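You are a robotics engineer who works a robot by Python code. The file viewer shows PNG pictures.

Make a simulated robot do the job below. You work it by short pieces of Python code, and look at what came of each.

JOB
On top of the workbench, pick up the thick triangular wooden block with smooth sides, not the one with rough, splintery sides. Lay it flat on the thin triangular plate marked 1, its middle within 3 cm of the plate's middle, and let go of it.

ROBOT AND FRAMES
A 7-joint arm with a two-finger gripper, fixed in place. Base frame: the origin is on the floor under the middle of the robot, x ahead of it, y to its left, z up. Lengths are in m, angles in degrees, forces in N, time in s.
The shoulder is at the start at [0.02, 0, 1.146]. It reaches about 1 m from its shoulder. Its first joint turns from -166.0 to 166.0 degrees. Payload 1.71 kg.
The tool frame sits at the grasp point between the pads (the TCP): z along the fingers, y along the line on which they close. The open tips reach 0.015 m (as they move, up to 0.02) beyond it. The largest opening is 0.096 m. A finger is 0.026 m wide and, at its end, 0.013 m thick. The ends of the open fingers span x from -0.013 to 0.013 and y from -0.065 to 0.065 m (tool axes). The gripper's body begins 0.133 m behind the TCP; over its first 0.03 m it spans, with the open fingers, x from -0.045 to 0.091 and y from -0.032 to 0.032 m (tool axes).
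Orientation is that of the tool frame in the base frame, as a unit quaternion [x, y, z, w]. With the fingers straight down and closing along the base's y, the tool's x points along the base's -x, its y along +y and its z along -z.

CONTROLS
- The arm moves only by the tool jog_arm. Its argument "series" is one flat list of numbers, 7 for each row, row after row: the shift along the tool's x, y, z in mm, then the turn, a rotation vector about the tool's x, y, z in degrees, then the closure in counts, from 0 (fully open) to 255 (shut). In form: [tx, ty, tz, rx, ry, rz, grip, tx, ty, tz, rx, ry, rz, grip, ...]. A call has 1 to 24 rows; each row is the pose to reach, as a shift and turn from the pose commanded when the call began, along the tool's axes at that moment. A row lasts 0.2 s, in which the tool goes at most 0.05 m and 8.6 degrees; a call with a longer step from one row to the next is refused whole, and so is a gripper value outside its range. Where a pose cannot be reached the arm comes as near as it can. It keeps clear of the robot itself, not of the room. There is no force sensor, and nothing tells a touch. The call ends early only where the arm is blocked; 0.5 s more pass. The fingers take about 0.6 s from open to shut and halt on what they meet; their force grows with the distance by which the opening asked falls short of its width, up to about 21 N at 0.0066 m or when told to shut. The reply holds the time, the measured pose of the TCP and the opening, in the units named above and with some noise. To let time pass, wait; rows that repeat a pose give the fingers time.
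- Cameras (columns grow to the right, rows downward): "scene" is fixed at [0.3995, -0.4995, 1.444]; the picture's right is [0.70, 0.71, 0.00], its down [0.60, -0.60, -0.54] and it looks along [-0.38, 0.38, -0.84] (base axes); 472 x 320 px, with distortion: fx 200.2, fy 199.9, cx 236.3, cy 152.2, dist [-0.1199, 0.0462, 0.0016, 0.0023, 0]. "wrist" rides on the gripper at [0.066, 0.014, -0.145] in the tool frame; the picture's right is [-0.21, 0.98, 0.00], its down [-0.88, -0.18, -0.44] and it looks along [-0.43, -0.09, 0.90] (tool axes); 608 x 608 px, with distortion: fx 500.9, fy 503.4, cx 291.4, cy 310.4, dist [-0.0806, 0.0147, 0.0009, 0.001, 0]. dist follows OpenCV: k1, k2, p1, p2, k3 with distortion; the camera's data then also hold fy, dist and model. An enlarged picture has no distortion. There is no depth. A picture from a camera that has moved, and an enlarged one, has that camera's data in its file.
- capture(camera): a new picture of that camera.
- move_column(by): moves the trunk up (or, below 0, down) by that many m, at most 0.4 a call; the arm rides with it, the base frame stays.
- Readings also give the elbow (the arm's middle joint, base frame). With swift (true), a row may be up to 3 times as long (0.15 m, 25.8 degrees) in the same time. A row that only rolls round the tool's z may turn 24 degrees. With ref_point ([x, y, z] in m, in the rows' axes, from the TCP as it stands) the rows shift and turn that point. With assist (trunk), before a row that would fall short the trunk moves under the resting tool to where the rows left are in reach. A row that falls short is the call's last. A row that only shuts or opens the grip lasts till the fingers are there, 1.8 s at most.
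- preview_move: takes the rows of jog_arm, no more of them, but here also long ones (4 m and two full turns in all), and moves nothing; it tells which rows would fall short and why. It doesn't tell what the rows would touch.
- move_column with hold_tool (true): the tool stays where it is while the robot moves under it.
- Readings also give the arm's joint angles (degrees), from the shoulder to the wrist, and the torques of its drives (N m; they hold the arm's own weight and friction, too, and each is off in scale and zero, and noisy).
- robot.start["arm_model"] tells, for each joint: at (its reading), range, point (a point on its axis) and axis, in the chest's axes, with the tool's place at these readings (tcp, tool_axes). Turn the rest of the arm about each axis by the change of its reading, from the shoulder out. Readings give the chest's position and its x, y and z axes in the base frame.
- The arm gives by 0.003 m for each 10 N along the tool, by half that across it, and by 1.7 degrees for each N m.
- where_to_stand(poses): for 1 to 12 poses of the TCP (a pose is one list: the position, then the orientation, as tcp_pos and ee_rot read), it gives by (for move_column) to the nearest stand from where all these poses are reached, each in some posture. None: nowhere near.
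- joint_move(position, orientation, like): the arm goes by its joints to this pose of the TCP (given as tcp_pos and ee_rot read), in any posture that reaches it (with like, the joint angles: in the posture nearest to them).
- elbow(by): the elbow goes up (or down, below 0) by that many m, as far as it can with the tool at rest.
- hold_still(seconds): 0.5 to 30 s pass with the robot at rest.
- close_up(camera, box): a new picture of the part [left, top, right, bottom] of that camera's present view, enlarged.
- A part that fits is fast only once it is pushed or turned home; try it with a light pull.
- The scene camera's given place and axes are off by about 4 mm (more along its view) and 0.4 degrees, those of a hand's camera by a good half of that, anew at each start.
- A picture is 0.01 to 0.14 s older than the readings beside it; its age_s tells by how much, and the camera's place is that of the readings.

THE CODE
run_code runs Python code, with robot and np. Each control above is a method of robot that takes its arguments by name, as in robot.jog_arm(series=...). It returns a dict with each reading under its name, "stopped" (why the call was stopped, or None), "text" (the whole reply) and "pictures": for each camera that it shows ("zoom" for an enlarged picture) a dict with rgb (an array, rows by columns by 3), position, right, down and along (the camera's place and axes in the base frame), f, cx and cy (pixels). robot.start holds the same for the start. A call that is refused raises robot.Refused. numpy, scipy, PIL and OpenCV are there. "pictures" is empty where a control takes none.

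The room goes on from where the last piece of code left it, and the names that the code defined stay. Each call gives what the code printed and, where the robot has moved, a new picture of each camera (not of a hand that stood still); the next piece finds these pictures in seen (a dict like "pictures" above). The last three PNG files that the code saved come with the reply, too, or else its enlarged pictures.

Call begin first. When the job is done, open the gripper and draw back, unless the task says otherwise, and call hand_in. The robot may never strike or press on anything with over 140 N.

Request:
begin()

```text
The code runs in /workdir/runs/start0.
time_s: 0.0
tcp_pos: [0.1148, -0.4482, 1.1946]
ee_rot: [0.0, 1.0, -0.001, 0.001]
gripper_width: 0.0961
joint angles: [78.1, 12.3, -3.5, 97.3, 1.7, 70.1, -82.1]
joint torques: [0.02, -15.72, -0.35, -8.83, -0.07, -0.06, 0.08]
elbow: [0.0438, -0.1213, 1.53]
trunk travel left (down, up): [-0.225, 0.161]
chest position: [0.0184, 0.0001, 1.1463]
chest axes: [[0.9999, 0.0001, -0.0165], [-0.0001, 1.0, 0.0], [0.0165, 0.0, 0.9999]]
at 0 s; pictures: scene, wrist
```

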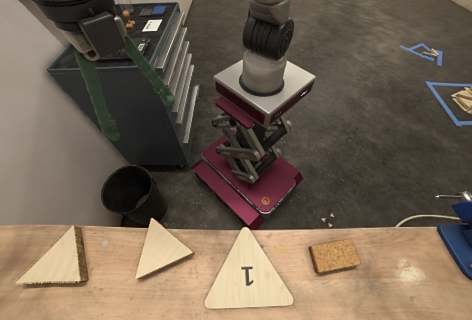

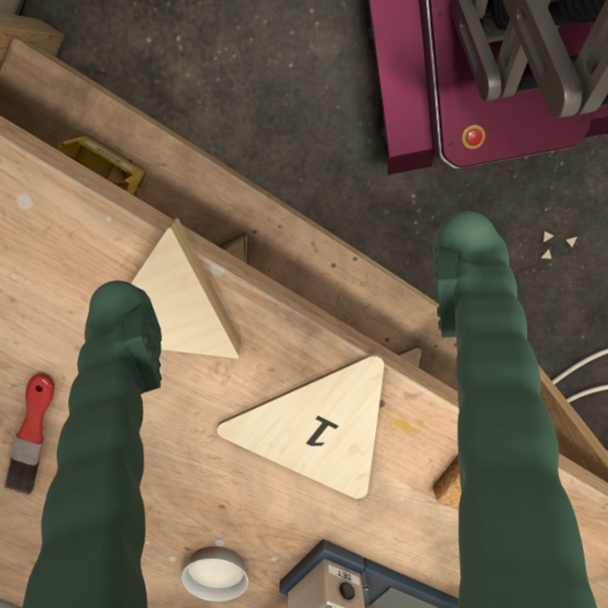

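```python
import numpy as np, cv2
from PIL import Image
print({k:(v if k not in('pictures','text') else '') for k,v in robot.start.items()})
for k,p in robot.start['pictures'].items():
    print(k,{a:b for a,b in p.items() if a!='rgb'})
r1=robot.close_up(camera='scene',box=[0,205,120,305])
r2=robot.close_up(camera='scene',box=[110,200,230,300])
r3=robot.close_up(camera='wrist',box=[100,190,290,380])
for i,r in enumerate([r1,r2,r3]):
    Image.fromarray(r['pictures']['zoom']['rgb']).save(f'z{i}.png')
    print({a:b for a,b in r['pictures']['zoom'].items() if a!='rgb'})
```

```text
{'stopped': None, 'text': '', 'time_s': 0.0, 'tcp_pos': [0.1148, -0.4482, 1.1946], 'ee_rot': [0.0, 1.0, -0.001, 0.001], 'gripper_width': 0.0961, 'joint angles': [78.1, 12.3, -3.5, 97.3, 1.7, 70.1, -82.1], 'joint torques': [0.02, -15.72, -0.35, -8.83, -0.07, -0.06, 0.08], 'elbow': [0.0438, -0.1213, 1.53], 'trunk travel left (down, up)': [-0.225, 0.161], 'chest position': [0.0184, 0.0001, 1.1463], 'chest axes': [[0.9999, 0.0001, -0.0165], [-0.0001, 1.0, 0.0], [0.0165, 0.0, 0.9999]], 'pictures': '', 'arm_model': {'at': [78.13, 12.35, -3.52, 97.3, 1.72, 70.11, -82.15], 'range': [[-164.0, 164.0], [-84.0, 118.0], [-147.0, 147.0], [2.0, 147.0], [-164.0, 164.0], [-115.0, 115.0], [-172.0, 172.0]], 'point': [[0.0039, 0.0, -0.1689], [0.0011, 0.0, 0.0005], [0.0045, -0.0252, 0.1185], [0.0179, -0.1215, 0.3858], [0.0347, -0.2349, 0.3861], [0.0667, -0.4488, 0.3096], [0.0689, -0.449, 0.2396]], 'axis': [[0.0165, 0.0, -0.9999], [0.9785, 0.2057, 0.0161], [0.0279, -0.2092, 0.9775], [0.9892, 0.1467, 0.0032], [0.1393, -0.9324, -0.3335], [0.9901, 0.1367, 0.0315], [0.0321, -0.0025, -0.9995]], 'slides': [False, False, False, False, False, False, False], 'tcp': [0.0749, -0.4494, 0.0527], 'tool_axes': [[-0.9995, -0.0001,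 -0.0321], [0.0, 1.0, -0.0025], [0.0321, -0.0025, -0.9995]]}}
scene {'position': array([ 0.3995, -0.4995,  1.444 ]), 'right': array([0.7049, 0.7093, 0.    ]), 'down': array([ 0.5991, -0.5954, -0.5353]), 'along': array([-0.3797,  0.3773, -0.8446]), 'f': 200.2, 'cx': 236.3, 'cy': 152.2, 'fy': 199.9, 'dist': array([-0.1199,  0.0462,  0.0016,  0.0023,  0.    ]), 'model': 'radial', 'age_s': 0.104}
wrist {'position': array([ 0.0486, -0.4347,  1.3406]), 'right': array([ 0.2067,  0.9784, -0.0029]), 'down': array([ 0.8768, -0.184 ,  0.4442]), 'along': array([ 0.4342, -0.0944, -0.8959]), 'f': 500.9, 'cx': 291.4, 'cy': 310.4, 'fy': 503.4, 'dist': array([-0.0806,  0.0147,  0.0009,  0.001 ,  0.    ]), 'model': 'radial', 'age_s': 0.113}
{'position': array([ 0.3995, -0.4995,  1.444 ]), 'right': array([0.7049, 0.7093, 0.    ]), 'down': array([ 0.5991, -0.5954, -0.5353]), 'along': array([-0.3797,  0.3773, -0.8446]), 'f': 580.8, 'cx': 784.5, 'cy': -160.4, 'age_s': 0.104}
{'position': array([ 0.3995, -0.4995,  1.444 ]), 'right': array([0.7049, 0.7093, 0.    ]), 'down': array([ 0.5991, -0.5954, -0.5353]), 'along': array([-0.3797,  0.3773, -0.8446]), 'f': 571.7, 'cx': 441.0, 'cy': -137.7, 'age_s': 0.104}
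{'position': array([ 0.0486, -0.4347,  1.3406]), 'right': array([ 0.2067,  0.9784, -0.0029]), 'down': array([ 0.8768, -0.184 ,  0.4442]), 'along': array([ 0.4342, -0.0944, -0.8959]), 'f': 1573.8, 'cx': 612.4, 'cy': 385.3, 'age_s': 0.113}
at 0 s; pictures: z0.png, z1.png, z2.png
```

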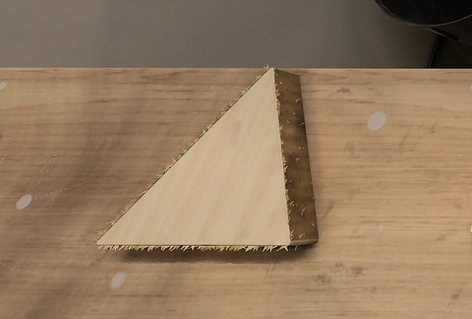

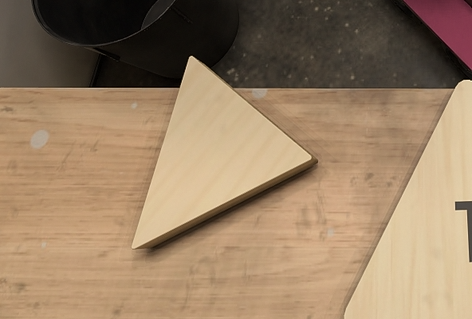

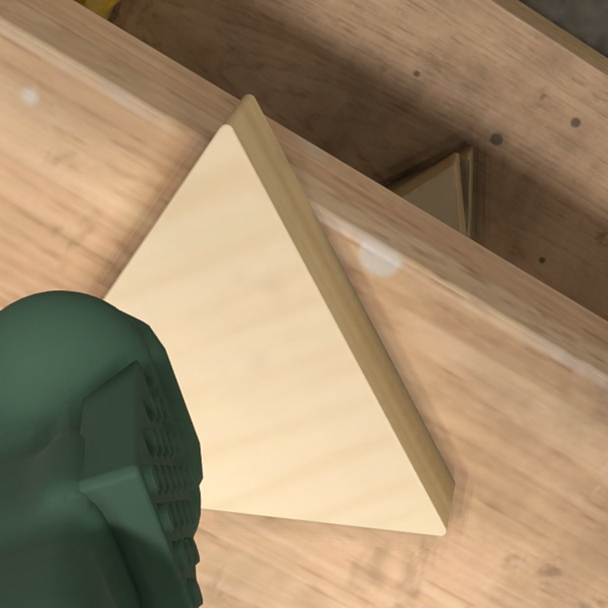

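```python
def ray(p,u,v):
    if 'dist' in p and p['dist'] is not None:
        K=np.array([[p['f'],0,p['cx']],[0,p.get('fy',p['f']),p['cy']],[0,0,1]])
        xy=cv2.undistortPointsIter(np.array([[[u,v]]],float),K,np.array(p['dist'],float),None,None,(cv2.TERM_CRITERIA_COUNT|cv2.TERM_CRITERIA_EPS,100,1e-9))[0,0]
    else:
        xy=np.array([(u-p['cx'])/p['f'],(v-p['cy'])/p.get('fy',p['f'])])
    d=np.array(p['along'])+xy[0]*np.array(p['right'])+xy[1]*np.array(p['down'])
    return np.array(p['position']),d/np.linalg.norm(d)
def tri(*rs):
    A=np.zeros((3,3));b=np.zeros(3)
    for o,d in rs:
        M=np.eye(3)-np.outer(d,d);A+=M;b+=M@o
    x=np.linalg.solve(A,b)
    return x,[round(float(np.linalg.norm(np.cross(x-o,d))),4) for o,d in rs]
def onz(p,u,v,z):
    o,d=ray(p,u,v);return o+d*(z-o[2])/d[2]
def proj(p,X):
    X=np.atleast_2d(X)-p['position']
    c=np.stack([X@p['right'],X@p['down'],X@p['along']],1)
    K=np.array([[p['f'],0,p['cx']],[0,p.get('fy',p['f']),p['cy']],[0,0,1]])
    return cv2.projectPoints(c,np.zeros(3),np.zeros(3),K,np.array(p.get('dist',np.zeros(5)),float))[0][:,0]
np.set_printoptions(precision=4,suppress=True)
S0=robot.start['pictures']['scene'];W0=robot.start['pictures']['wrist']
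zs=r2['pictures']['zoom'];zw=r3['pictures']['zoom']
print('A',tri(ray(zs,191,56),ray(zw,228,124)))
print('B',tri(ray(zs,312,158),ray(zw,445,535)))
print('Bbot',tri(ray(zs,318,161),ray(zw,455,487)))
print('plate',tri(ray(S0,246,227),ray(W0,381,358)),tri(ray(S0,205,306),ray(W0,218,430)),tri(ray(S0,294,304),ray(W0,365,497)))
Image.fromarray(S0['rgb']).resize((1416,960),Image.LANCZOS).save('s.png')
```

```text
A (array([ 0.1519, -0.5673,  0.9195]), [0.001, 0.001])
B (array([ 0.2927, -0.5415,  0.9202]), [0.0004, 0.0004])
Bbot (array([ 0.2923, -0.5413,  0.8911]), [0.0007, 0.0007])
plate (array([ 0.3378, -0.4018,  0.8948]), [0.0003, 0.0003]) (array([ 0.396 , -0.5962,  0.8933]), [0.0013, 0.0013]) (array([ 0.5379, -0.4481,  0.8901]), [0.0022, 0.0022])
at 0 s; pictures: s.png
```

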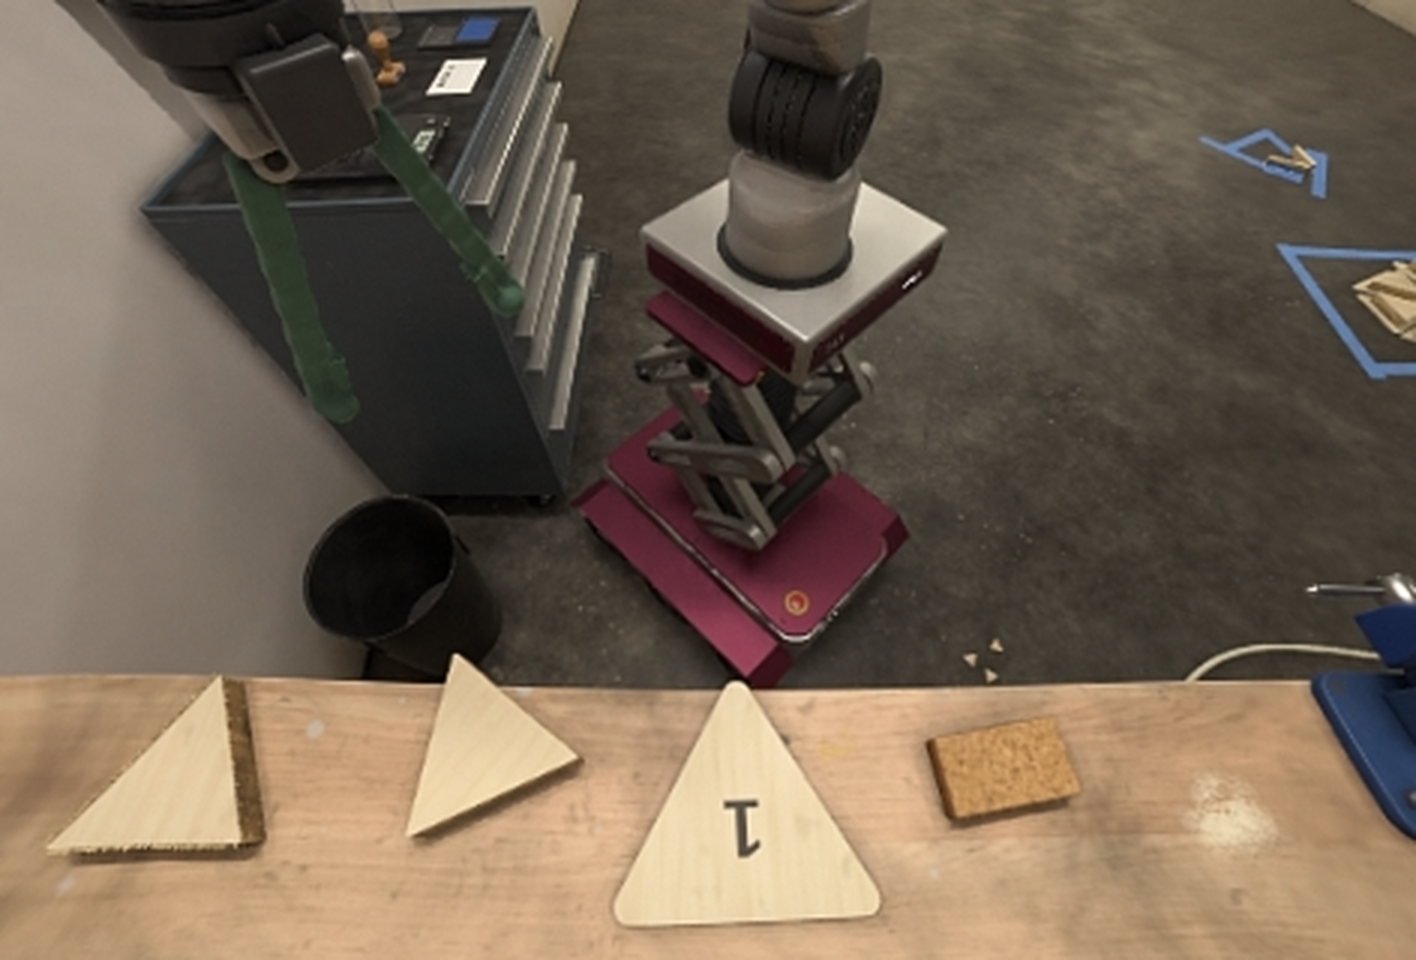

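```python
from scipy.spatial.transform import Rotation as Ro, Slerp
state={'r':robot.start,'grip':0}
def pose(r=None):
    r=r or state['r']
    return np.array(r['tcp_pos']),Ro.from_quat(r['ee_rot'])
def show(r):
    print({k:r[k] for k in ['time_s','tcp_pos','ee_rot','gripper_width','joint angles','joint torques','elbow','stopped'] if k in r})
cmd={'p':np.array(robot.start['tcp_pos']),'R':Ro.from_quat(robot.start['ee_rot'])}
def mkrows(p1,R1,grip,step=0.03,astep=6,p0=None,R0=None):
    if p0 is None: p0,R0=pose()
    d=R0.inv().apply(np.array(p1)-p0); rv=(R0.inv()*R1).as_rotvec(degrees=True)
    n=int(max(1,np.ceil(np.linalg.norm(d)/step),np.ceil(np.linalg.norm(rv)/astep)))
    return [list(d*1000*i/n)+list(rv*i/n)+[grip] for i in range(1,n+1)]
def flat(rows): return [float(x) for r in rows for x in r]
def go(p1,R1=None,grip=None,step=0.03,astep=6,quiet=False,**kw):
    if grip is None: grip=state['grip']
    if R1 is None: R1=pose()[1]
    while True:
        rows=mkrows(p1,R1,grip,step,astep)
        r=robot.jog_arm(series=flat(rows[:24]),**kw); state['r']=r; state['grip']=grip
        if r['stopped'] or len(rows)<=24: break
    if not quiet or r['stopped']: show(r)
    if r['stopped']: print(r['text'])
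    return r
def prev(p1,R1,**kw):
    rows=mkrows(p1,R1,state['grip'],**kw)
    r=robot.preview_move(series=flat(rows[:24]));print(r['text']);return r
def Rdown(yaw):
    # fingers down; tool x points along the base direction 'yaw' (deg)
    x=np.array([np.cos(np.radians(yaw)),np.sin(np.radians(yaw)),0]);z=np.array([0,0,-1.]);y=np.cross(z,x)
    return Ro.from_matrix(np.stack([x,y,z],1))
print(Rdown(180).as_quat())
prev([0.19,-0.57,1.10],Rdown(150))
r=go([0.19,-0.57,1.10],Rdown(150))
print(r['text'])
```

```text
[0. 1. 0. 0.]
every row is in reach
{'time_s': 2.3, 'tcp_pos': [0.1882, -0.5708, 1.0996], 'ee_rot': [0.257, 0.966, -0.002, -0.002], 'gripper_width': 0.0961, 'joint angles': [71.1, 35.1, -7.2, 77.6, 5.1, 67.3, -49.1], 'joint torques': [0.48, -24.46, -0.99, -8.97, 0.02, -0.18, 0.04], 'elbow': [0.1013, -0.2508, 1.4534], 'stopped': None}
time_s: 2.3
tcp_pos: [0.1882, -0.5708, 1.0996]
ee_rot: [0.257, 0.966, -0.002, -0.002]
gripper_width: 0.0961
joint angles: [71.1, 35.1, -7.2, 77.6, 5.1, 67.3, -49.1]
joint torques: [0.48, -24.46, -0.99, -8.97, 0.02, -0.18, 0.04]
elbow: [0.1013, -0.2508, 1.4534]
joints allow a turn about the tool's z of: [250.0, -160.0]
trunk travel left (down, up): [-0.225, 0.161]
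chest position: [0.0185, 0.0, 1.1463]
chest axes: [[0.9999, 0.0001, -0.0165], [-0.0001, 1.0, 0.0001], [0.0165, -0.0001, 0.9999]]
at 2 s; pictures: scene, wrist
```

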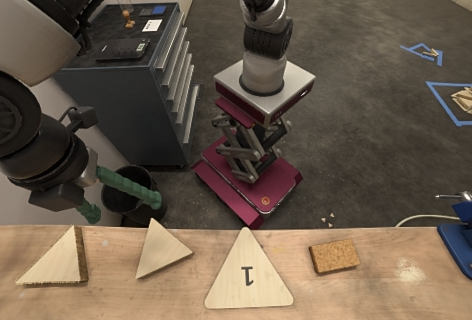

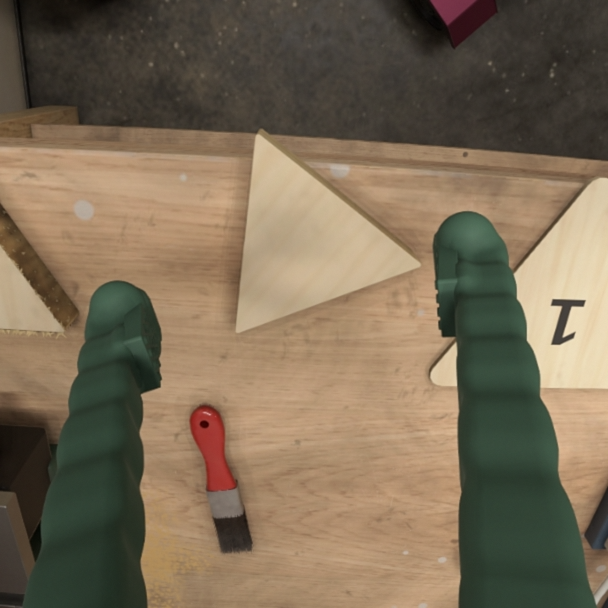

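```python
W1=seen['wrist']
z1=robot.close_up(camera='wrist',box=[210,110,440,340])['pictures']['zoom']
Image.fromarray(z1['rgb']).save('z1.png')
print({a:b for a,b in z1.items() if a!='rgb'})
for u,v in [(258,134),(420,265),(237,332)]: print(onz(W1,u,v,0.92))
for u,v in [(20,148),(200,156),(400,168),(560,178)]: print(onz(W1,u,v,0.89))
```

```text
{'position': array([ 0.1399, -0.5243,  1.2454]), 'right': array([ 0.6639,  0.7478, -0.0052]), 'down': array([ 0.6718, -0.5933,  0.4433]), 'along': array([ 0.3284, -0.2979, -0.8964]), 'f': 1299.5, 'cx': 214.9, 'cy': 529.5, 'age_s': 0.089}
[ 0.1539 -0.567   0.92  ]
[ 0.2921 -0.542   0.92  ]
[ 0.2457 -0.6745  0.92  ]
[ 0.0483 -0.7014  0.89  ]
[ 0.139 -0.611  0.89 ]
[ 0.2376 -0.512   0.89  ]
[ 0.3185 -0.4284  0.89  ]
at 2 s; pictures: z1.png
```

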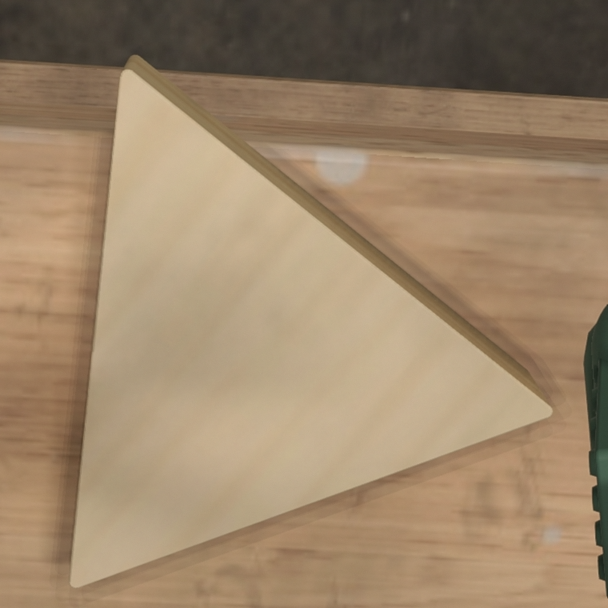

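```python
def isect(a,b,c,d):
    a,b,c,d=[np.array(x)[:2] for x in (a,b,c,d)]
    t=np.linalg.solve(np.stack([b-a,c-d],1),c-a);return a+t[0]*(b-a)
print(tri(ray(z1,126,70),ray(zw,228,124),ray(zs,191,56)))
print(tri(ray(z1,551,412),ray(zw,445,534),ray(zs,312,158)))
print(tri(ray(z1,73,585),ray(zs,132,248)))
ZT=0.92
E=[[onz(z1,*p,ZT) for p in e] for e in [[(119,78),(70,580)],[(132,71),(550,406)],[(549,417),(80,587)]]]
A=isect(*E[0],*E[1]);B=isect(*E[1],*E[2]);C=isect(*E[0],*E[2])
print(A,B,C,np.linalg.norm(A-B),np.linalg.norm(B-C),np.linalg.norm(A-C),(A+B+C)/3)
za=robot.close_up(camera='wrist',box=[60,260,210,410])['pictures']['zoom']
zb=robot.close_up(camera='wrist',box=[400,200,550,350])['pictures']['zoom']
zc=robot.close_up(camera='scene',box=[40,150,180,245])['pictures']['zoom']
```

```text
(array([ 0.1527, -0.5672,  0.9202]), [0.0012, 0.0013, 0.0012])
(array([ 0.2926, -0.5417,  0.9196]), [0.0003, 0.0005, 0.0003])
(array([ 0.2451, -0.6753,  0.9209]), [0.0011, 0.0011])
[ 0.1518 -0.567 ] [ 0.2941 -0.5405] [ 0.2461 -0.6768] 0.14479253077335613 0.14445676518185105 0.1447553753626552 [ 0.2307 -0.5948]
at 2 s; pictures: 009_zoom.png, 010_zoom.png, 011_zoom.png
```

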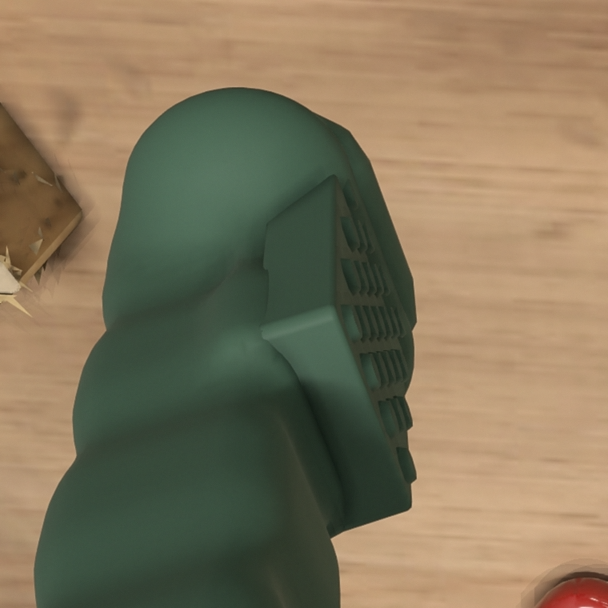

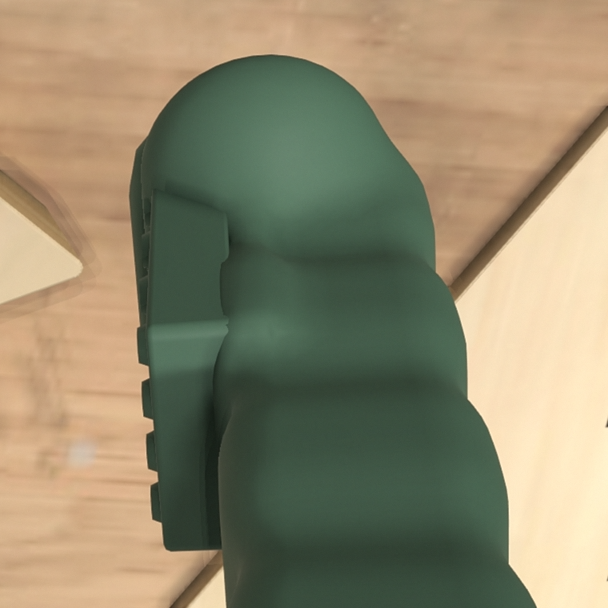

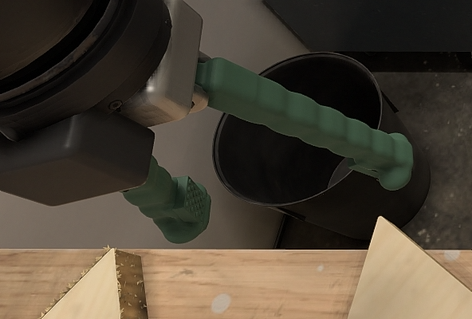

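```python
def Rtilt(yaw,t):
    # fingers lean toward the tool's -x (t>0)
    return Rdown(yaw)*Ro.from_euler('y',-t,degrees=True)
R=Rtilt(135,35);print(R.as_matrix())
prev([0.25,-0.45,1.09],R)
```

```text
[[-0.5792  0.7071  0.4056]
 [ 0.5792  0.7071 -0.4056]
 [-0.5736  0.     -0.8192]]
every row is in reach
at 2 s; pictures: scene, wrist
```

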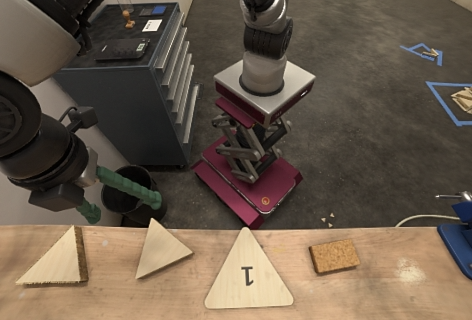

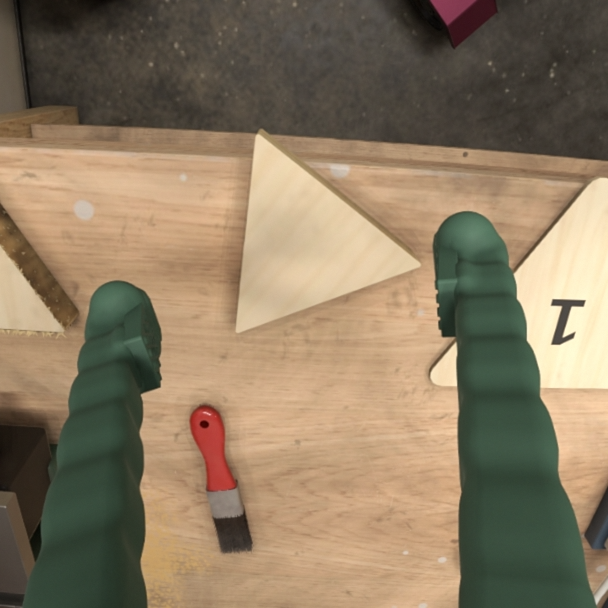

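```python
r=go([0.27,-0.47,1.09],R)
S2=robot.capture(camera='scene')['pictures']['scene']
p,Rr=pose()
c=proj(S2,p)[0];print(c)
zf=robot.close_up(camera='scene',box=[int(c[0]-45),int(c[1]-45),int(c[0]+45),int(c[1]+20)])['pictures']['zoom']
Image.fromarray(zf['rgb']).resize((944,int(944*zf['rgb'].shape[0]/zf['rgb'].shape[1])),Image.LANCZOS).save('zf.png');print(zf['rgb'].shape)
```

```text
{'time_s': 4.2, 'tcp_pos': [0.2698, -0.4704, 1.0898], 'ee_rot': [0.367, 0.881, -0.115, 0.274], 'gripper_width': 0.0961, 'joint angles': [86.0, 14.1, 16.9, 124.0, 47.1, 15.0, -68.3], 'joint torques': [0.41, -14.82, 1.04, -8.26, 0.26, -0.31, 0.08], 'elbow': [0.0396, -0.133, 1.5288], 'stopped': None}
[197.4101 204.1829]
(319, 472, 3)
at 4 s; pictures: scene, wrist, zf.png
```

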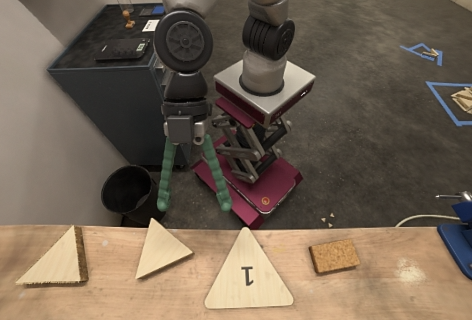

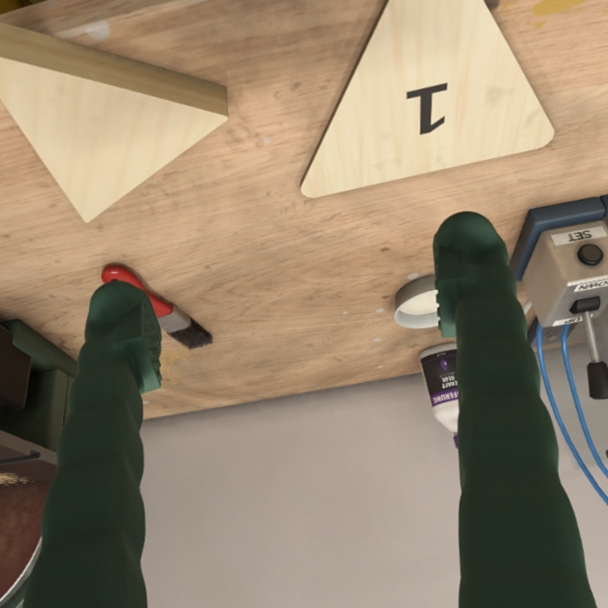

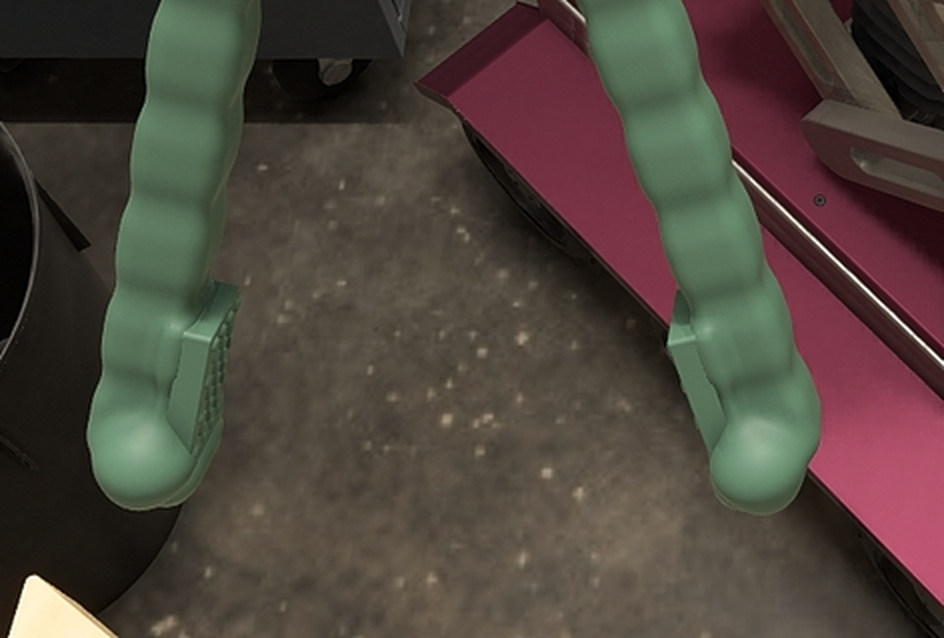

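```python
W2=seen['wrist']
def rebase(z,W):
    q=dict(z);q.update({k:W[k] for k in('position','right','down','along')});return q
za2=rebase(za,W2);zb2=rebase(zb,W2)
p,Rr=pose()
T=lambda X:Rr.inv().apply(X-p)
for name,a,b in [('L upper -x',(210,341),(411,508)),('L upper +x',(238,291),(335,310))]:
    X,e=tri(ray(zf,a[0]/2,a[1]/2),ray(za2,*b));print(name,T(X),e)
X,e=tri(ray(zf,669/2,343/2),ray(zb2,165,550));print('R upper -x',T(X),e)
def onplane_tool(cam,u,v,ax,val):
    o,d=ray(cam,u,v);o=T(o);d=Rr.inv().apply(d);return o+d*(val-o[ax])/d[ax]
for a in [(210,341),(192,452),(669,343),(706,450),(140,510),(760,515)]:
    print(a,onplane_tool(zf,a[0]/2,a[1]/2,0,-0.012))
for cam,a in [(za2,(335,310)),(za2,(336,176)),(zb2,(149,326)),(zb2,(155,190))]:
    print(a,onplane_tool(cam,*a,0,0.012))
for cam,a in [(za2,(411,508)),(zb2,(165,550))]:
    print(a,onplane_tool(cam,*a,0,-0.012))
```

```text
L upper -x [-0.0093 -0.0436 -0.0258] [0.0028, 0.0028]
L upper +x [ 0.0075 -0.0437 -0.0252] [0.0028, 0.0028]
R upper -x [-0.0081  0.0382 -0.0268] [0.0017, 0.0017]
(210, 341) [-0.012  -0.045  -0.0288]
(192, 452) [-0.012  -0.0515 -0.0044]
(669, 343) [-0.012   0.037  -0.0292]
(706, 450) [-0.012   0.043  -0.0058]
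(140, 510) [-0.012 -0.063  0.009]
(760, 515) [-0.012   0.0527  0.009 ]
(335, 310) [ 0.012  -0.0372 -0.0329]
(336, 176) [ 0.012  -0.0435 -0.01  ]
(149, 326) [ 0.012   0.0388 -0.0325]
(155, 190) [ 0.012   0.0451 -0.0105]
(411, 508) [-0.012  -0.0432 -0.02  ]
(165, 550) [-0.012   0.0414 -0.0203]
at 4 s; pictures: none, as the robot has not moved
```

```python
G=(A+B+C)/3
ah=(A-G)/np.linalg.norm(A-G);yawA=np.degrees(np.arctan2(ah[1],ah[0]));print(yawA)
Rg=Rtilt(yawA,25)
pg=np.r_[G+ah*0.016,0.910]
zt=Rg.apply([0,0,1])
prev(pg,Rg)
r=go(pg-zt*0.06,Rg)
```

```text
160.62783892338575
every row is in reach
{'time_s': 6.0, 'tcp_pos': [0.1913, -0.5816, 0.9652], 'ee_rot': [0.162, 0.962, -0.036, 0.218], 'gripper_width': 0.0961, 'joint angles': [93.9, 41.8, 12.9, 96.9, 28.5, 34.5, -88.4], 'joint torques': [0.0, -24.36, 1.98, -7.45, 0.36, -0.15, 0.1], 'elbow': [0.0064, -0.2951, 1.4216], 'stopped': None}
at 6 s; pictures: scene, wrist
```

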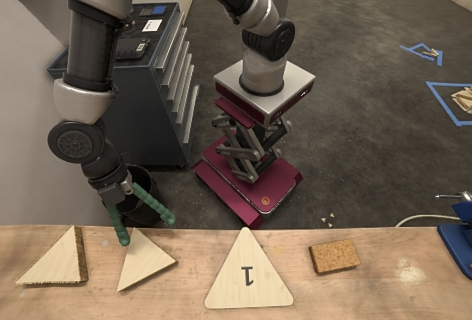

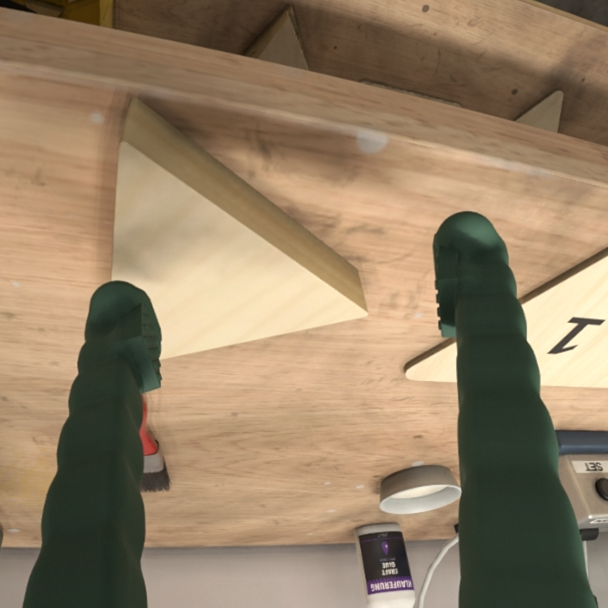

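```python
W3=seen['wrist'];S3=seen['scene']
r=robot.hold_still(seconds=2);state['r']=r;show(r)
W3b=robot.capture(camera='wrist')['pictures']['wrist']
print('diff',np.abs(W3b['rgb'].astype(float)-W3['rgb']).mean())
z3=robot.close_up(camera='wrist',box=[80,80,390,390])['pictures']['zoom']
z3s=robot.close_up(camera='scene',box=[85,205,225,300])['pictures']['zoom']
for u,v in [(121,142),(367,315)]: print(onz(W3,u,v,0.92))
for u,v in [(133,96),(359,272)]: print(onz(W3,u,v,0.89))
for u,v in [(178,262),(117,292)]: print(onz(S3,u,v,0.92))
Image.fromarray(z3['rgb']).save('a.png');Image.fromarray(z3s['rgb']).save('b.png')
```

```text
{'time_s': 8.0, 'tcp_pos': [0.1914, -0.5819, 0.9651], 'ee_rot': [0.164, 0.961, -0.037, 0.218], 'gripper_width': 0.0961, 'joint angles': [93.9, 41.7, 12.9, 97.1, 28.5, 34.2, -88.4], 'joint torques': [0.4, -24.31, 1.71, -7.33, 0.26, -0.11, 0.04], 'elbow': [0.0064, -0.2951, 1.4216], 'stopped': None}
diff 9.70471022333795
[ 0.1398 -0.6097  0.92  ]
[ 0.2741 -0.5797  0.92  ]
[ 0.14   -0.6095  0.89  ]
[ 0.2763 -0.5792  0.89  ]
[ 0.285  -0.5814  0.92  ]
[ 0.2384 -0.7218  0.92  ]
at 8 s; pictures: scene, wrist, a.png, b.png
```

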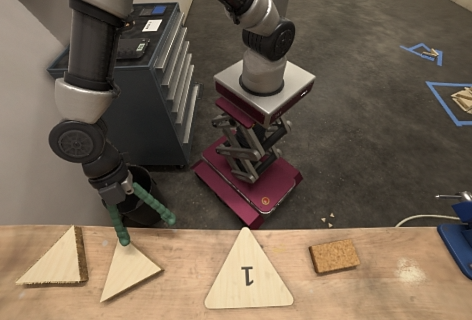

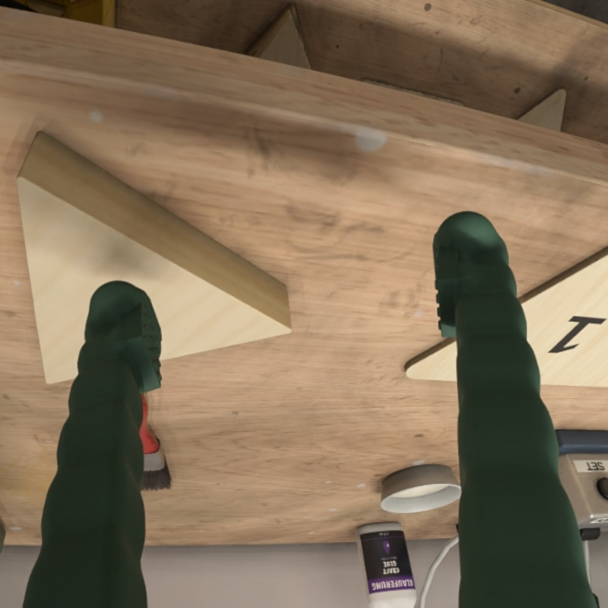

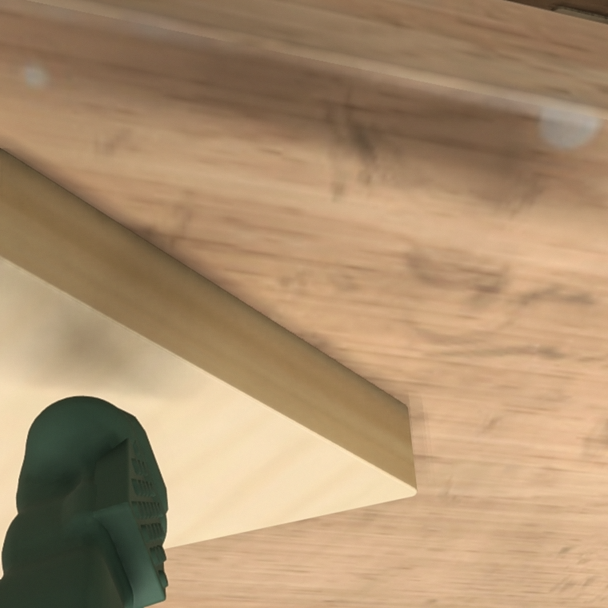

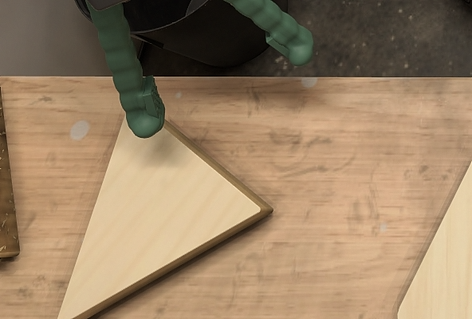

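```python
W4=seen['wrist']
r=robot.hold_still(seconds=3);state['r']=r
W5=robot.capture(camera='wrist')['pictures']['wrist']
print('diff',np.abs(W5['rgb'].astype(float)-W4['rgb']).mean())
for u,v in [(18,177),(291,331),(47,383)]: print(onz(W4,u,v,0.92))
```

```text
diff 5.459571394563712
[ 0.1293 -0.6485  0.92  ]
[ 0.2628 -0.6171  0.92  ]
[ 0.2236 -0.7488  0.92  ]
at 11 s; pictures: scene, wrist
```

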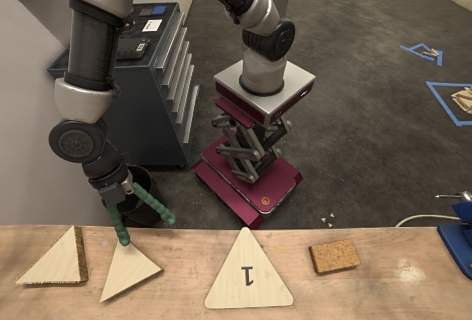

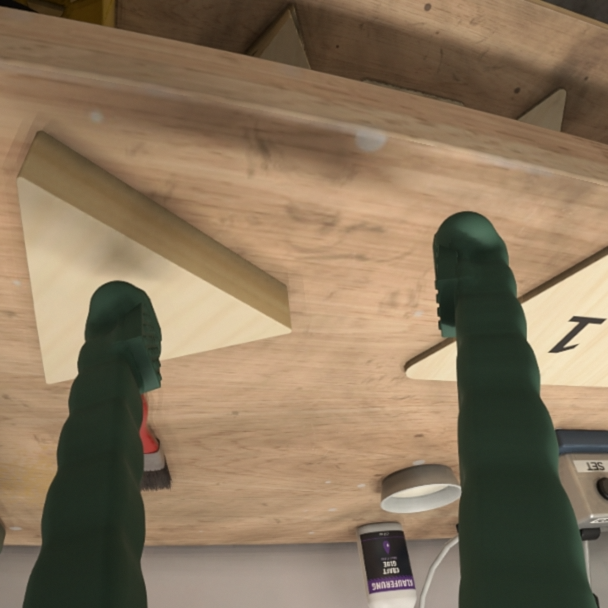

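```python
p,Rr=pose()
go(p+[0,0,0.05],Rr,quiet=True)
r=go([0.185,-0.655,1.07],Rtilt(160,5))
W6=robot.capture(camera='wrist')['pictures']['wrist']
c=proj(W6,np.array([0.205,-0.671,0.92]))[0];print(c)
z6=robot.close_up(camera='wrist',box=[int(c[0]-150),int(c[1]-150),int(c[0]+150),int(c[1]+150)])['pictures']['zoom']
Image.fromarray(z6['rgb']).save('a.png')
```

```text
{'time_s': 13.2, 'tcp_pos': [0.1867, -0.6543, 1.0691], 'ee_rot': [0.171, 0.984, -0.006, 0.045], 'gripper_width': 0.0961, 'joint angles': [77.4, 48.0, -3.9, 58.6, 8.9, 71.2, -63.0], 'joint torques': [0.53, -27.97, -0.27, -9.12, 0.11, -0.25, 0.02], 'elbow': [0.0888, -0.3168, 1.3919], 'stopped': None}
[277.5169 205.2832]
at 13 s; pictures: scene, wrist, a.png
```

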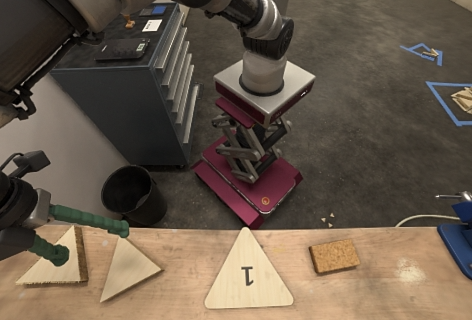

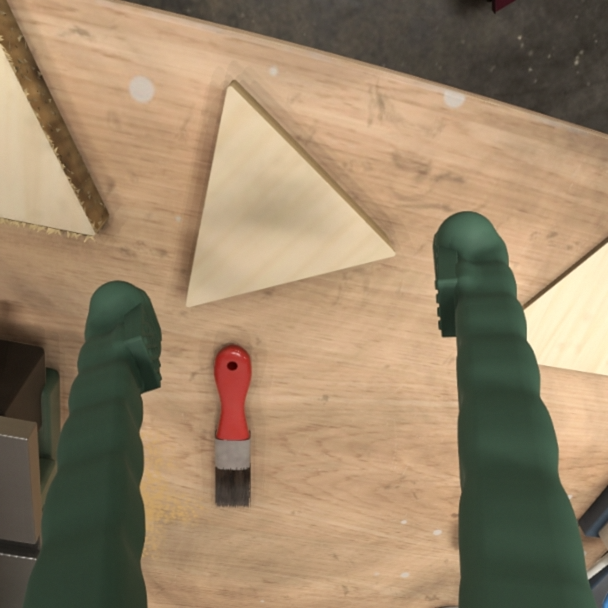

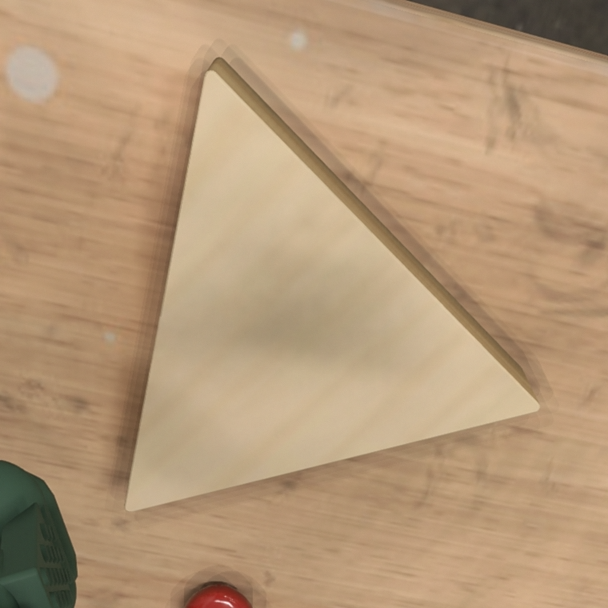

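```python
E=[[onz(z6,*p,ZT) for p in e] for e in [[(205,76),(126,504)],[(215,73),(538,403)],[(535,412),(134,511)]]]
A=isect(*E[0],*E[1]);B=isect(*E[1],*E[2]);C=isect(*E[0],*E[2])
print(A,B,C,np.linalg.norm(A-B),np.linalg.norm(B-C),np.linalg.norm(A-C),(A+B+C)/3)
print('rough corner',onz(W6,95,236,0.92),onz(W6,0,40,0.92),'brush',onz(W6,233,345,0.90))
G=(A+B+C)/3
ah=(A-G)/np.linalg.norm(A-G);yawA=np.degrees(np.arctan2(ah[1],ah[0]));print(yawA)
Rg=Rtilt(yawA,25)
pg=np.r_[G+ah*0.016,0.910]
zt=Rg.apply([0,0,1])
prev(pg,Rg)
go(pg-zt*0.10,Rg,quiet=True)
r=go(pg-zt*0.045,Rg,step=0.015)
```

```text
[ 0.1331 -0.657 ] [ 0.2736 -0.6234] [ 0.2326 -0.7619] 0.1444939137453604 0.1444692416797571 0.1446141048140629 [ 0.2131 -0.6808]
rough corner [ 0.1608 -0.7776  0.92  ] [ 0.0501 -0.7452  0.92  ] brush [ 0.2853 -0.7615  0.9   ]
163.44538626209325
every row is in reach
{'time_s': 15.6, 'tcp_pos': [0.181, -0.6694, 0.9501], 'ee_rot': [0.139, 0.967, -0.03, 0.213], 'gripper_width': 0.0961, 'joint angles': [91.8, 53.8, 9.5, 72.9, 22.8, 47.2, -84.8], 'joint torques': [-0.07, -29.08, 1.6, -8.08, 0.38, -0.22, 0.02], 'elbow': [0.0145, -0.3466, 1.3529], 'stopped': None}
at 16 s; pictures: scene, wrist
```

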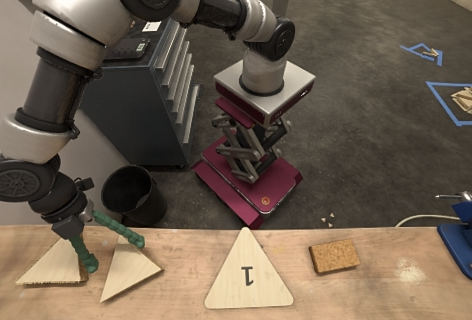

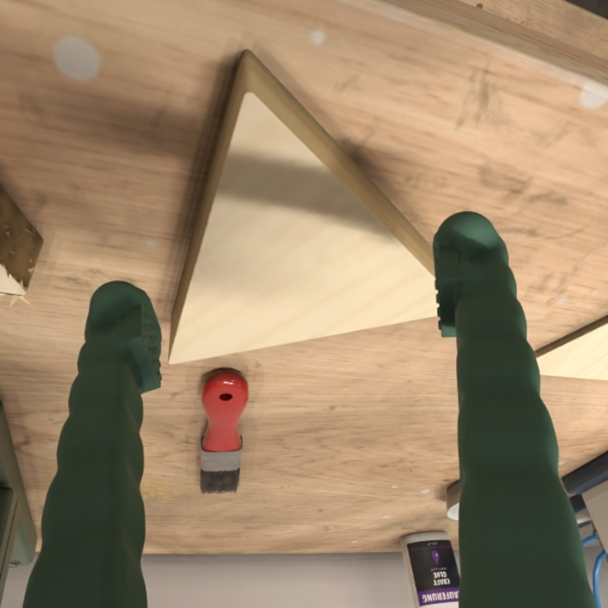

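```python
W7=robot.capture(camera='wrist')['pictures']['wrist']
print(proj(W7,np.array([np.r_[A,.92],np.r_[B,.92],np.r_[C,.92],np.r_[A,.89]])))
print(tri(ray(W7,249,92),ray(z6,210,70)),tri(ray(W7,169,362),ray(z6,128,510)),tri(ray(W7,246,49),ray(z6,219,58)))
print(onz(W7,249,92,.92),onz(W7,169,362,.92))
r=go(pg-zt*0.008+np.r_[ah*0.003,0],Rg,step=0.008)
```

```text
[[247.1694 108.9025]
 [466.2194 322.3634]
 [169.0201 376.6311]
 [244.64    62.5766]]
(array([ 0.1355, -0.6583,  0.9051]), [0.0009, 0.0009]) (array([ 0.2372, -0.7665,  0.9072]), [0.0001, 0.0001]) (array([ 0.136 , -0.6587,  0.8722]), [0.0009, 0.0009])
[ 0.129  -0.6539  0.92  ] [ 0.2225 -0.754   0.92  ]
{'time_s': 16.9, 'tcp_pos': [0.1913, -0.6753, 0.9179], 'ee_rot': [0.14, 0.966, -0.032, 0.215], 'gripper_width': 0.0961, 'joint angles': [91.2, 57.3, 10.2, 71.9, 23.0, 44.3, -85.6], 'joint torques': [0.89, -29.72, 2.37, -8.33, 0.39, -0.2, -0.06], 'elbow': [0.0213, -0.3571, 1.3333], 'stopped': None}
at 17 s; pictures: scene, wrist
```

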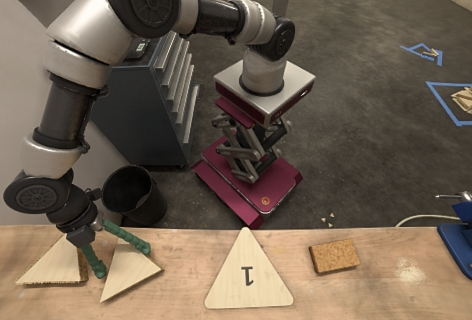

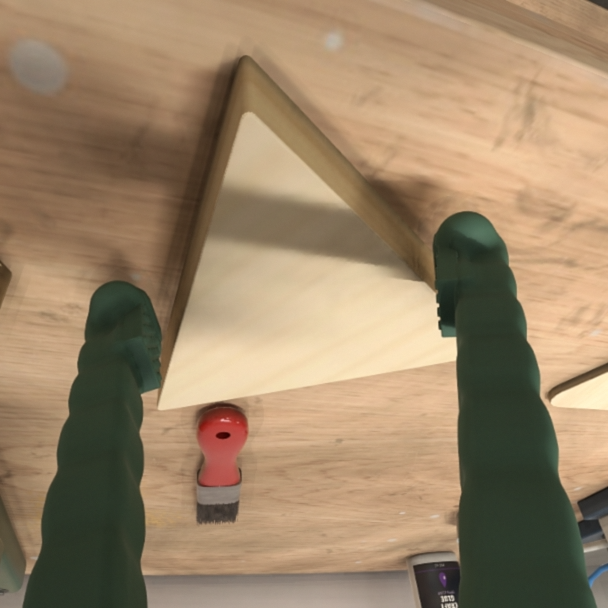

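```python
W8=robot.capture(camera='wrist')['pictures']['wrist']
S8=robot.capture(camera='scene')['pictures']['scene']
obs={'small':[(W8,333,41),(W7,317,37),(W6,273,72),(W5,96,117),(W1,183,177)],
'big':[(W8,37,66),(W7,77,58),(W6,141,89),(W1,83,210),(W0,24,201)],
'hole':[(W8,222,435),(W7,225,397),(W6,232,366),(W1,204,424),(W0,43,385)],
'Atop':[(W8,249,113),(W7,249,92),(W6,230,85),(W5,18,177)],
'Abot':[(W8,246,55),(W7,246,49),(W6,235,80),(W5,39,130)],
'Ctop':[(W8,158,409),(W7,169,362),(W6,187,306),(W5,47,383)],
'Btop':[(W6,395,254),(W5,291,331)],
'edge spot':[(W7,595,95),(W6,454,98),(W5,371,140),(W1,339,171),(W0,218,269)]}
for k,o in obs.items():
    print(k,tri(*[ray(*x) for x in o]))
z8=robot.close_up(camera='scene',box=[75,220,175,310])['pictures']['zoom']
Image.fromarray(z8['rgb']).resize((944,int(944*z8['rgb'].shape[0]/z8['rgb'].shape[1])),Image.LANCZOS).save('a.png')
```

```text
small (array([ 0.1424, -0.6339,  0.8782]), [0.0016, 0.0004, 0.0028, 0.0006, 0.0014])
big (array([ 0.1074, -0.7104,  0.8748]), [0.0011, 0.0011, 0.0016, 0.0013, 0.0013])
hole (array([ 0.3009, -0.7731,  0.895 ]), [0.0005, 0.001, 0.0035, 0.0004, 0.0045])
Atop (array([ 0.134 , -0.6569,  0.9091]), [0.0013, 0.0005, 0.0014, 0.0013])
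Abot (array([ 0.1346, -0.6573,  0.8764]), [0.0015, 0.0004, 0.0017, 0.0016])
Ctop (array([ 0.2354, -0.7651,  0.9093]), [0.0008, 0.0004, 0.0007, 0.0012])
Btop (array([ 0.2785, -0.625 ,  0.9072]), [0.0, 0.0])
edge spot (array([ 0.2141, -0.5454,  0.8786]), [0.001, 0.0022, 0.0013, 0.001, 0.0011])
at 17 s; pictures: a.png
```

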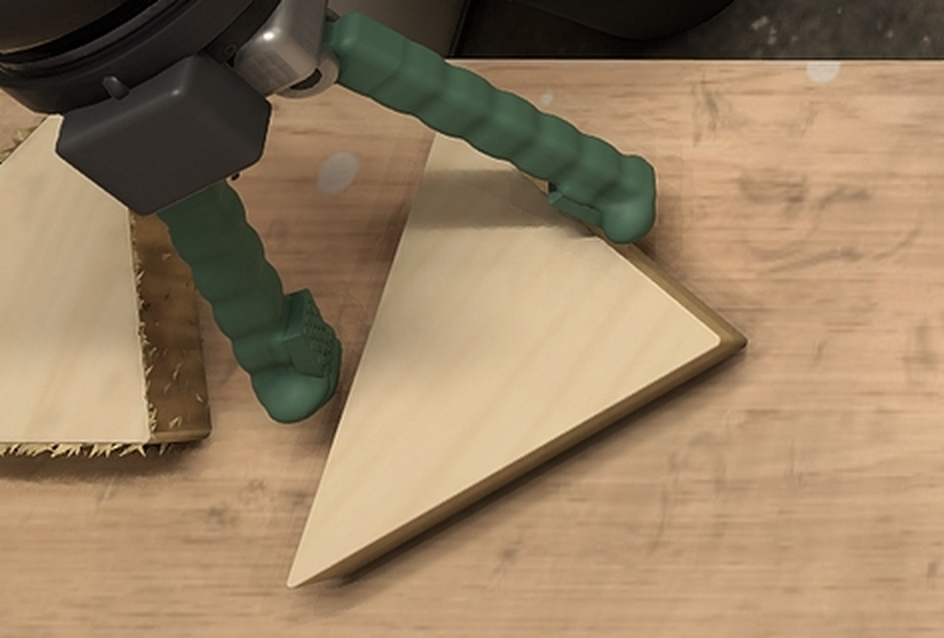

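```python
from scipy.optimize import least_squares
# views: key -> (camera dict); zooms share the key of their parent
V={'W0':W0,'W1':W1,'W2':W2,'W5':W5,'W6':W6,'W7':W7,'W8':W8,'S':S0}
def key(cam):
    if np.allclose(cam['position'],S0['position']): return 'S'
    return min(V,key=lambda k:np.linalg.norm(V[k]['position']-cam['position'])+np.linalg.norm(V[k]['along']-cam['along']))
O={k:list(v) for k,v in obs.items()}
O['small']+=[(z8,547/2,98/2),(zs,134,105),(zw,29,95)]
O['big']+=[(z8,338/2,172/2),(zs,40,139)]
O['hole']=O['hole'][:4]
O['Ctop']+=[(z8,289/2,586/2)]
O['Btop']+=[(z8,719/2,342/2)]
O['Bbot']=[(z8,746/2,342/2),(W5,288,289)]
O['edge spot']=O['edge spot']+[(z8,823/2,71/2),(W2,97,28)]
O['A0']=[(z1,126,70),(zw,228,124),(zs,191,56)]
O['B0']=[(z1,551,412),(zw,445,534),(zs,312,158),(W2,228,117)]
O['C0']=[(z1,73,585),(zs,132,248),(W2,87,222)]
O['B0bot']=[(zs,318,161),(zw,455,487),(W2,226,87)]
O['pl']=[(S0,205.5,306),(W0,218,430),(W1,431,378),(W2,303,193),(W5,405,371),(W8,550,398)]
O['pr']=[(S0,293,303.5),(W0,364,496),(W2,552,139)]
def nrm(cam,u,v):
    o,d=ray(cam,u,v);return np.array([d@cam['right'],d@cam['down']])/(d@cam['along'])
def BA(O,verbose=True):
    names=list(O);wk=[k for k in V if k!='S']
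    L=[(i,key(c),nrm(c,u,v),(min(c['f'],900)) ) for i,n in enumerate(names) for c,u,v in O[n]]
    X0=np.array([tri(*[ray(*x) for x in O[n]])[0] for n in names])
    def cams(x):
        out={}
        for k in V:
            c=V[k];M=np.stack([c['right'],c['down'],c['along']],1)
            d=x[:6] if k=='S' else x[6:12]+x[12+6*wk.index(k):18+6*wk.index(k)]
            out[k]=(c['position']+M@d[:3],M@Ro.from_rotvec(d[3:]).as_matrix())
        return out
    nc=12+6*len(wk)
    sig=np.r_[[.004,.004,.008],[np.radians(.4)]*3,[.0025,.0025,.004],[np.radians(.25)]*3,np.tile([.0005]*3+[np.radians(.15)]*3,len(wk))]
    def f(x):
        cs=cams(x);X=x[nc:].reshape(-1,3);res=[]
        for i,k,n,w in L:
            q=cs[k][1].T@(X[i]-cs[k][0]);res+=list((q[:2]/q[2]-n)*w/1.0)
        return np.r_[res,x[:nc]/sig]
    s=least_squares(f,np.r_[np.zeros(nc),X0.ravel()],loss='soft_l1',x_scale=1e-3)
    X=dict(zip(names,s.x[nc:].reshape(-1,3)))
    if verbose:
        print('scene',s.x[:3],np.degrees(s.x[3:6]),'wrist',s.x[6:9],np.degrees(s.x[9:12]),'rms',np.sqrt(np.mean(s.fun[:2*len(L)]**2)))
        cov=np.linalg.inv(s.jac.T@s.jac);sd=np.sqrt(np.diag(cov))[nc:].reshape(-1,3)
        for i,n in enumerate(names): print(n,X[n],sd[i])
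    return X,s.x[:12]
X,dc=BA(O)
```

```text
scene [ 0.0029  0.0007 -0.0005] [-0.1745  0.0995 -0.2758] wrist [-0.0019 -0.0016  0.0009] [ 0.0676  0.2937 -0.0567] rms 0.4332348035765275
small [ 0.1406 -0.6334  0.8781] [0.0017 0.0018 0.0022]
big [ 0.106  -0.7078  0.8769] [0.0017 0.0019 0.0025]
hole [ 0.3005 -0.7731  0.8929] [0.0018 0.0021 0.0025]
Atop [ 0.1317 -0.656   0.9102] [0.0017 0.0018 0.0022]
Abot [ 0.1321 -0.6562  0.8784] [0.0017 0.0018 0.0024]
Ctop [ 0.2319 -0.7619  0.9094] [0.0015 0.0019 0.0022]
Btop [ 0.273  -0.6227  0.9096] [0.0016 0.0018 0.0022]
edge spot [ 0.2122 -0.5447  0.878 ] [0.0016 0.0019 0.0022]
Bbot [ 0.2734 -0.6219  0.8807] [0.0017 0.0019 0.0023]
A0 [ 0.1534 -0.5682  0.9097] [0.0017 0.0018 0.0027]
B0 [ 0.296  -0.5417  0.91  ] [0.0016 0.0019 0.0023]
C0 [ 0.2481 -0.6782  0.9098] [0.0015 0.0019 0.0025]
B0bot [ 0.2959 -0.5412  0.8808] [0.0016 0.0019 0.0026]
pl [ 0.4009 -0.5964  0.8824] [0.0018 0.002  0.0024]
pr [ 0.5428 -0.4465  0.8822] [0.0035 0.0022 0.0038]
at 17 s; pictures: none, as the robot has not moved
```

```python
def fix(cam):
    d=dc[:6] if np.allclose(cam['position'],S0['position']) else dc[6:12]
    M=np.stack([cam['right'],cam['down'],cam['along']],1);M2=M@Ro.from_rotvec(d[3:]).as_matrix()
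    q=dict(cam);q.update(position=cam['position']+M@d[:3],right=M2[:,0],down=M2[:,1],along=M2[:,2]);return q
G=((X['Atop']+X['Btop']+X['Ctop'])/3)[:2]
ah=X['Atop'][:2]-G;ah/=np.linalg.norm(ah);yawA=np.degrees(np.arctan2(ah[1],ah[0]));print(G,yawA)
Rg=Rtilt(yawA,25)
pg=np.r_[G+ah*0.019,0.900]
r=go(pg,Rg,step=0.005)
def look(box=None,name='a.png',half=42):
    p,_=pose()
    if box is None:
        c=proj(S0,p)[0];box=[int(max(0,c[0]-half)),int(c[1]-half*0.68),int(c[0]+half),int(min(320,c[1]+half*0.68))]
    z=robot.close_up(camera='scene',box=box)['pictures']['zoom']
    Image.fromarray(z['rgb']).resize((944,int(944*z['rgb'].shape[0]/z['rgb'].shape[1])),Image.LANCZOS).save(name);return z
z9=look([75,220,175,310])
```

```text
[ 0.2122 -0.6802] 163.27654752765173
{'time_s': 18.2, 'tcp_pos': [0.1939, -0.6745, 0.9003], 'ee_rot': [0.14, 0.966, -0.033, 0.215], 'gripper_width': 0.0961, 'joint angles': [91.2, 58.8, 10.5, 72.1, 23.1, 42.6, -86.1], 'joint torques': [0.44, -29.62, 1.83, -7.89, 0.33, -0.22, 0.04], 'elbow': [0.0193, -0.3625, 1.322], 'stopped': None}
at 18 s; pictures: scene, wrist, a.png
```

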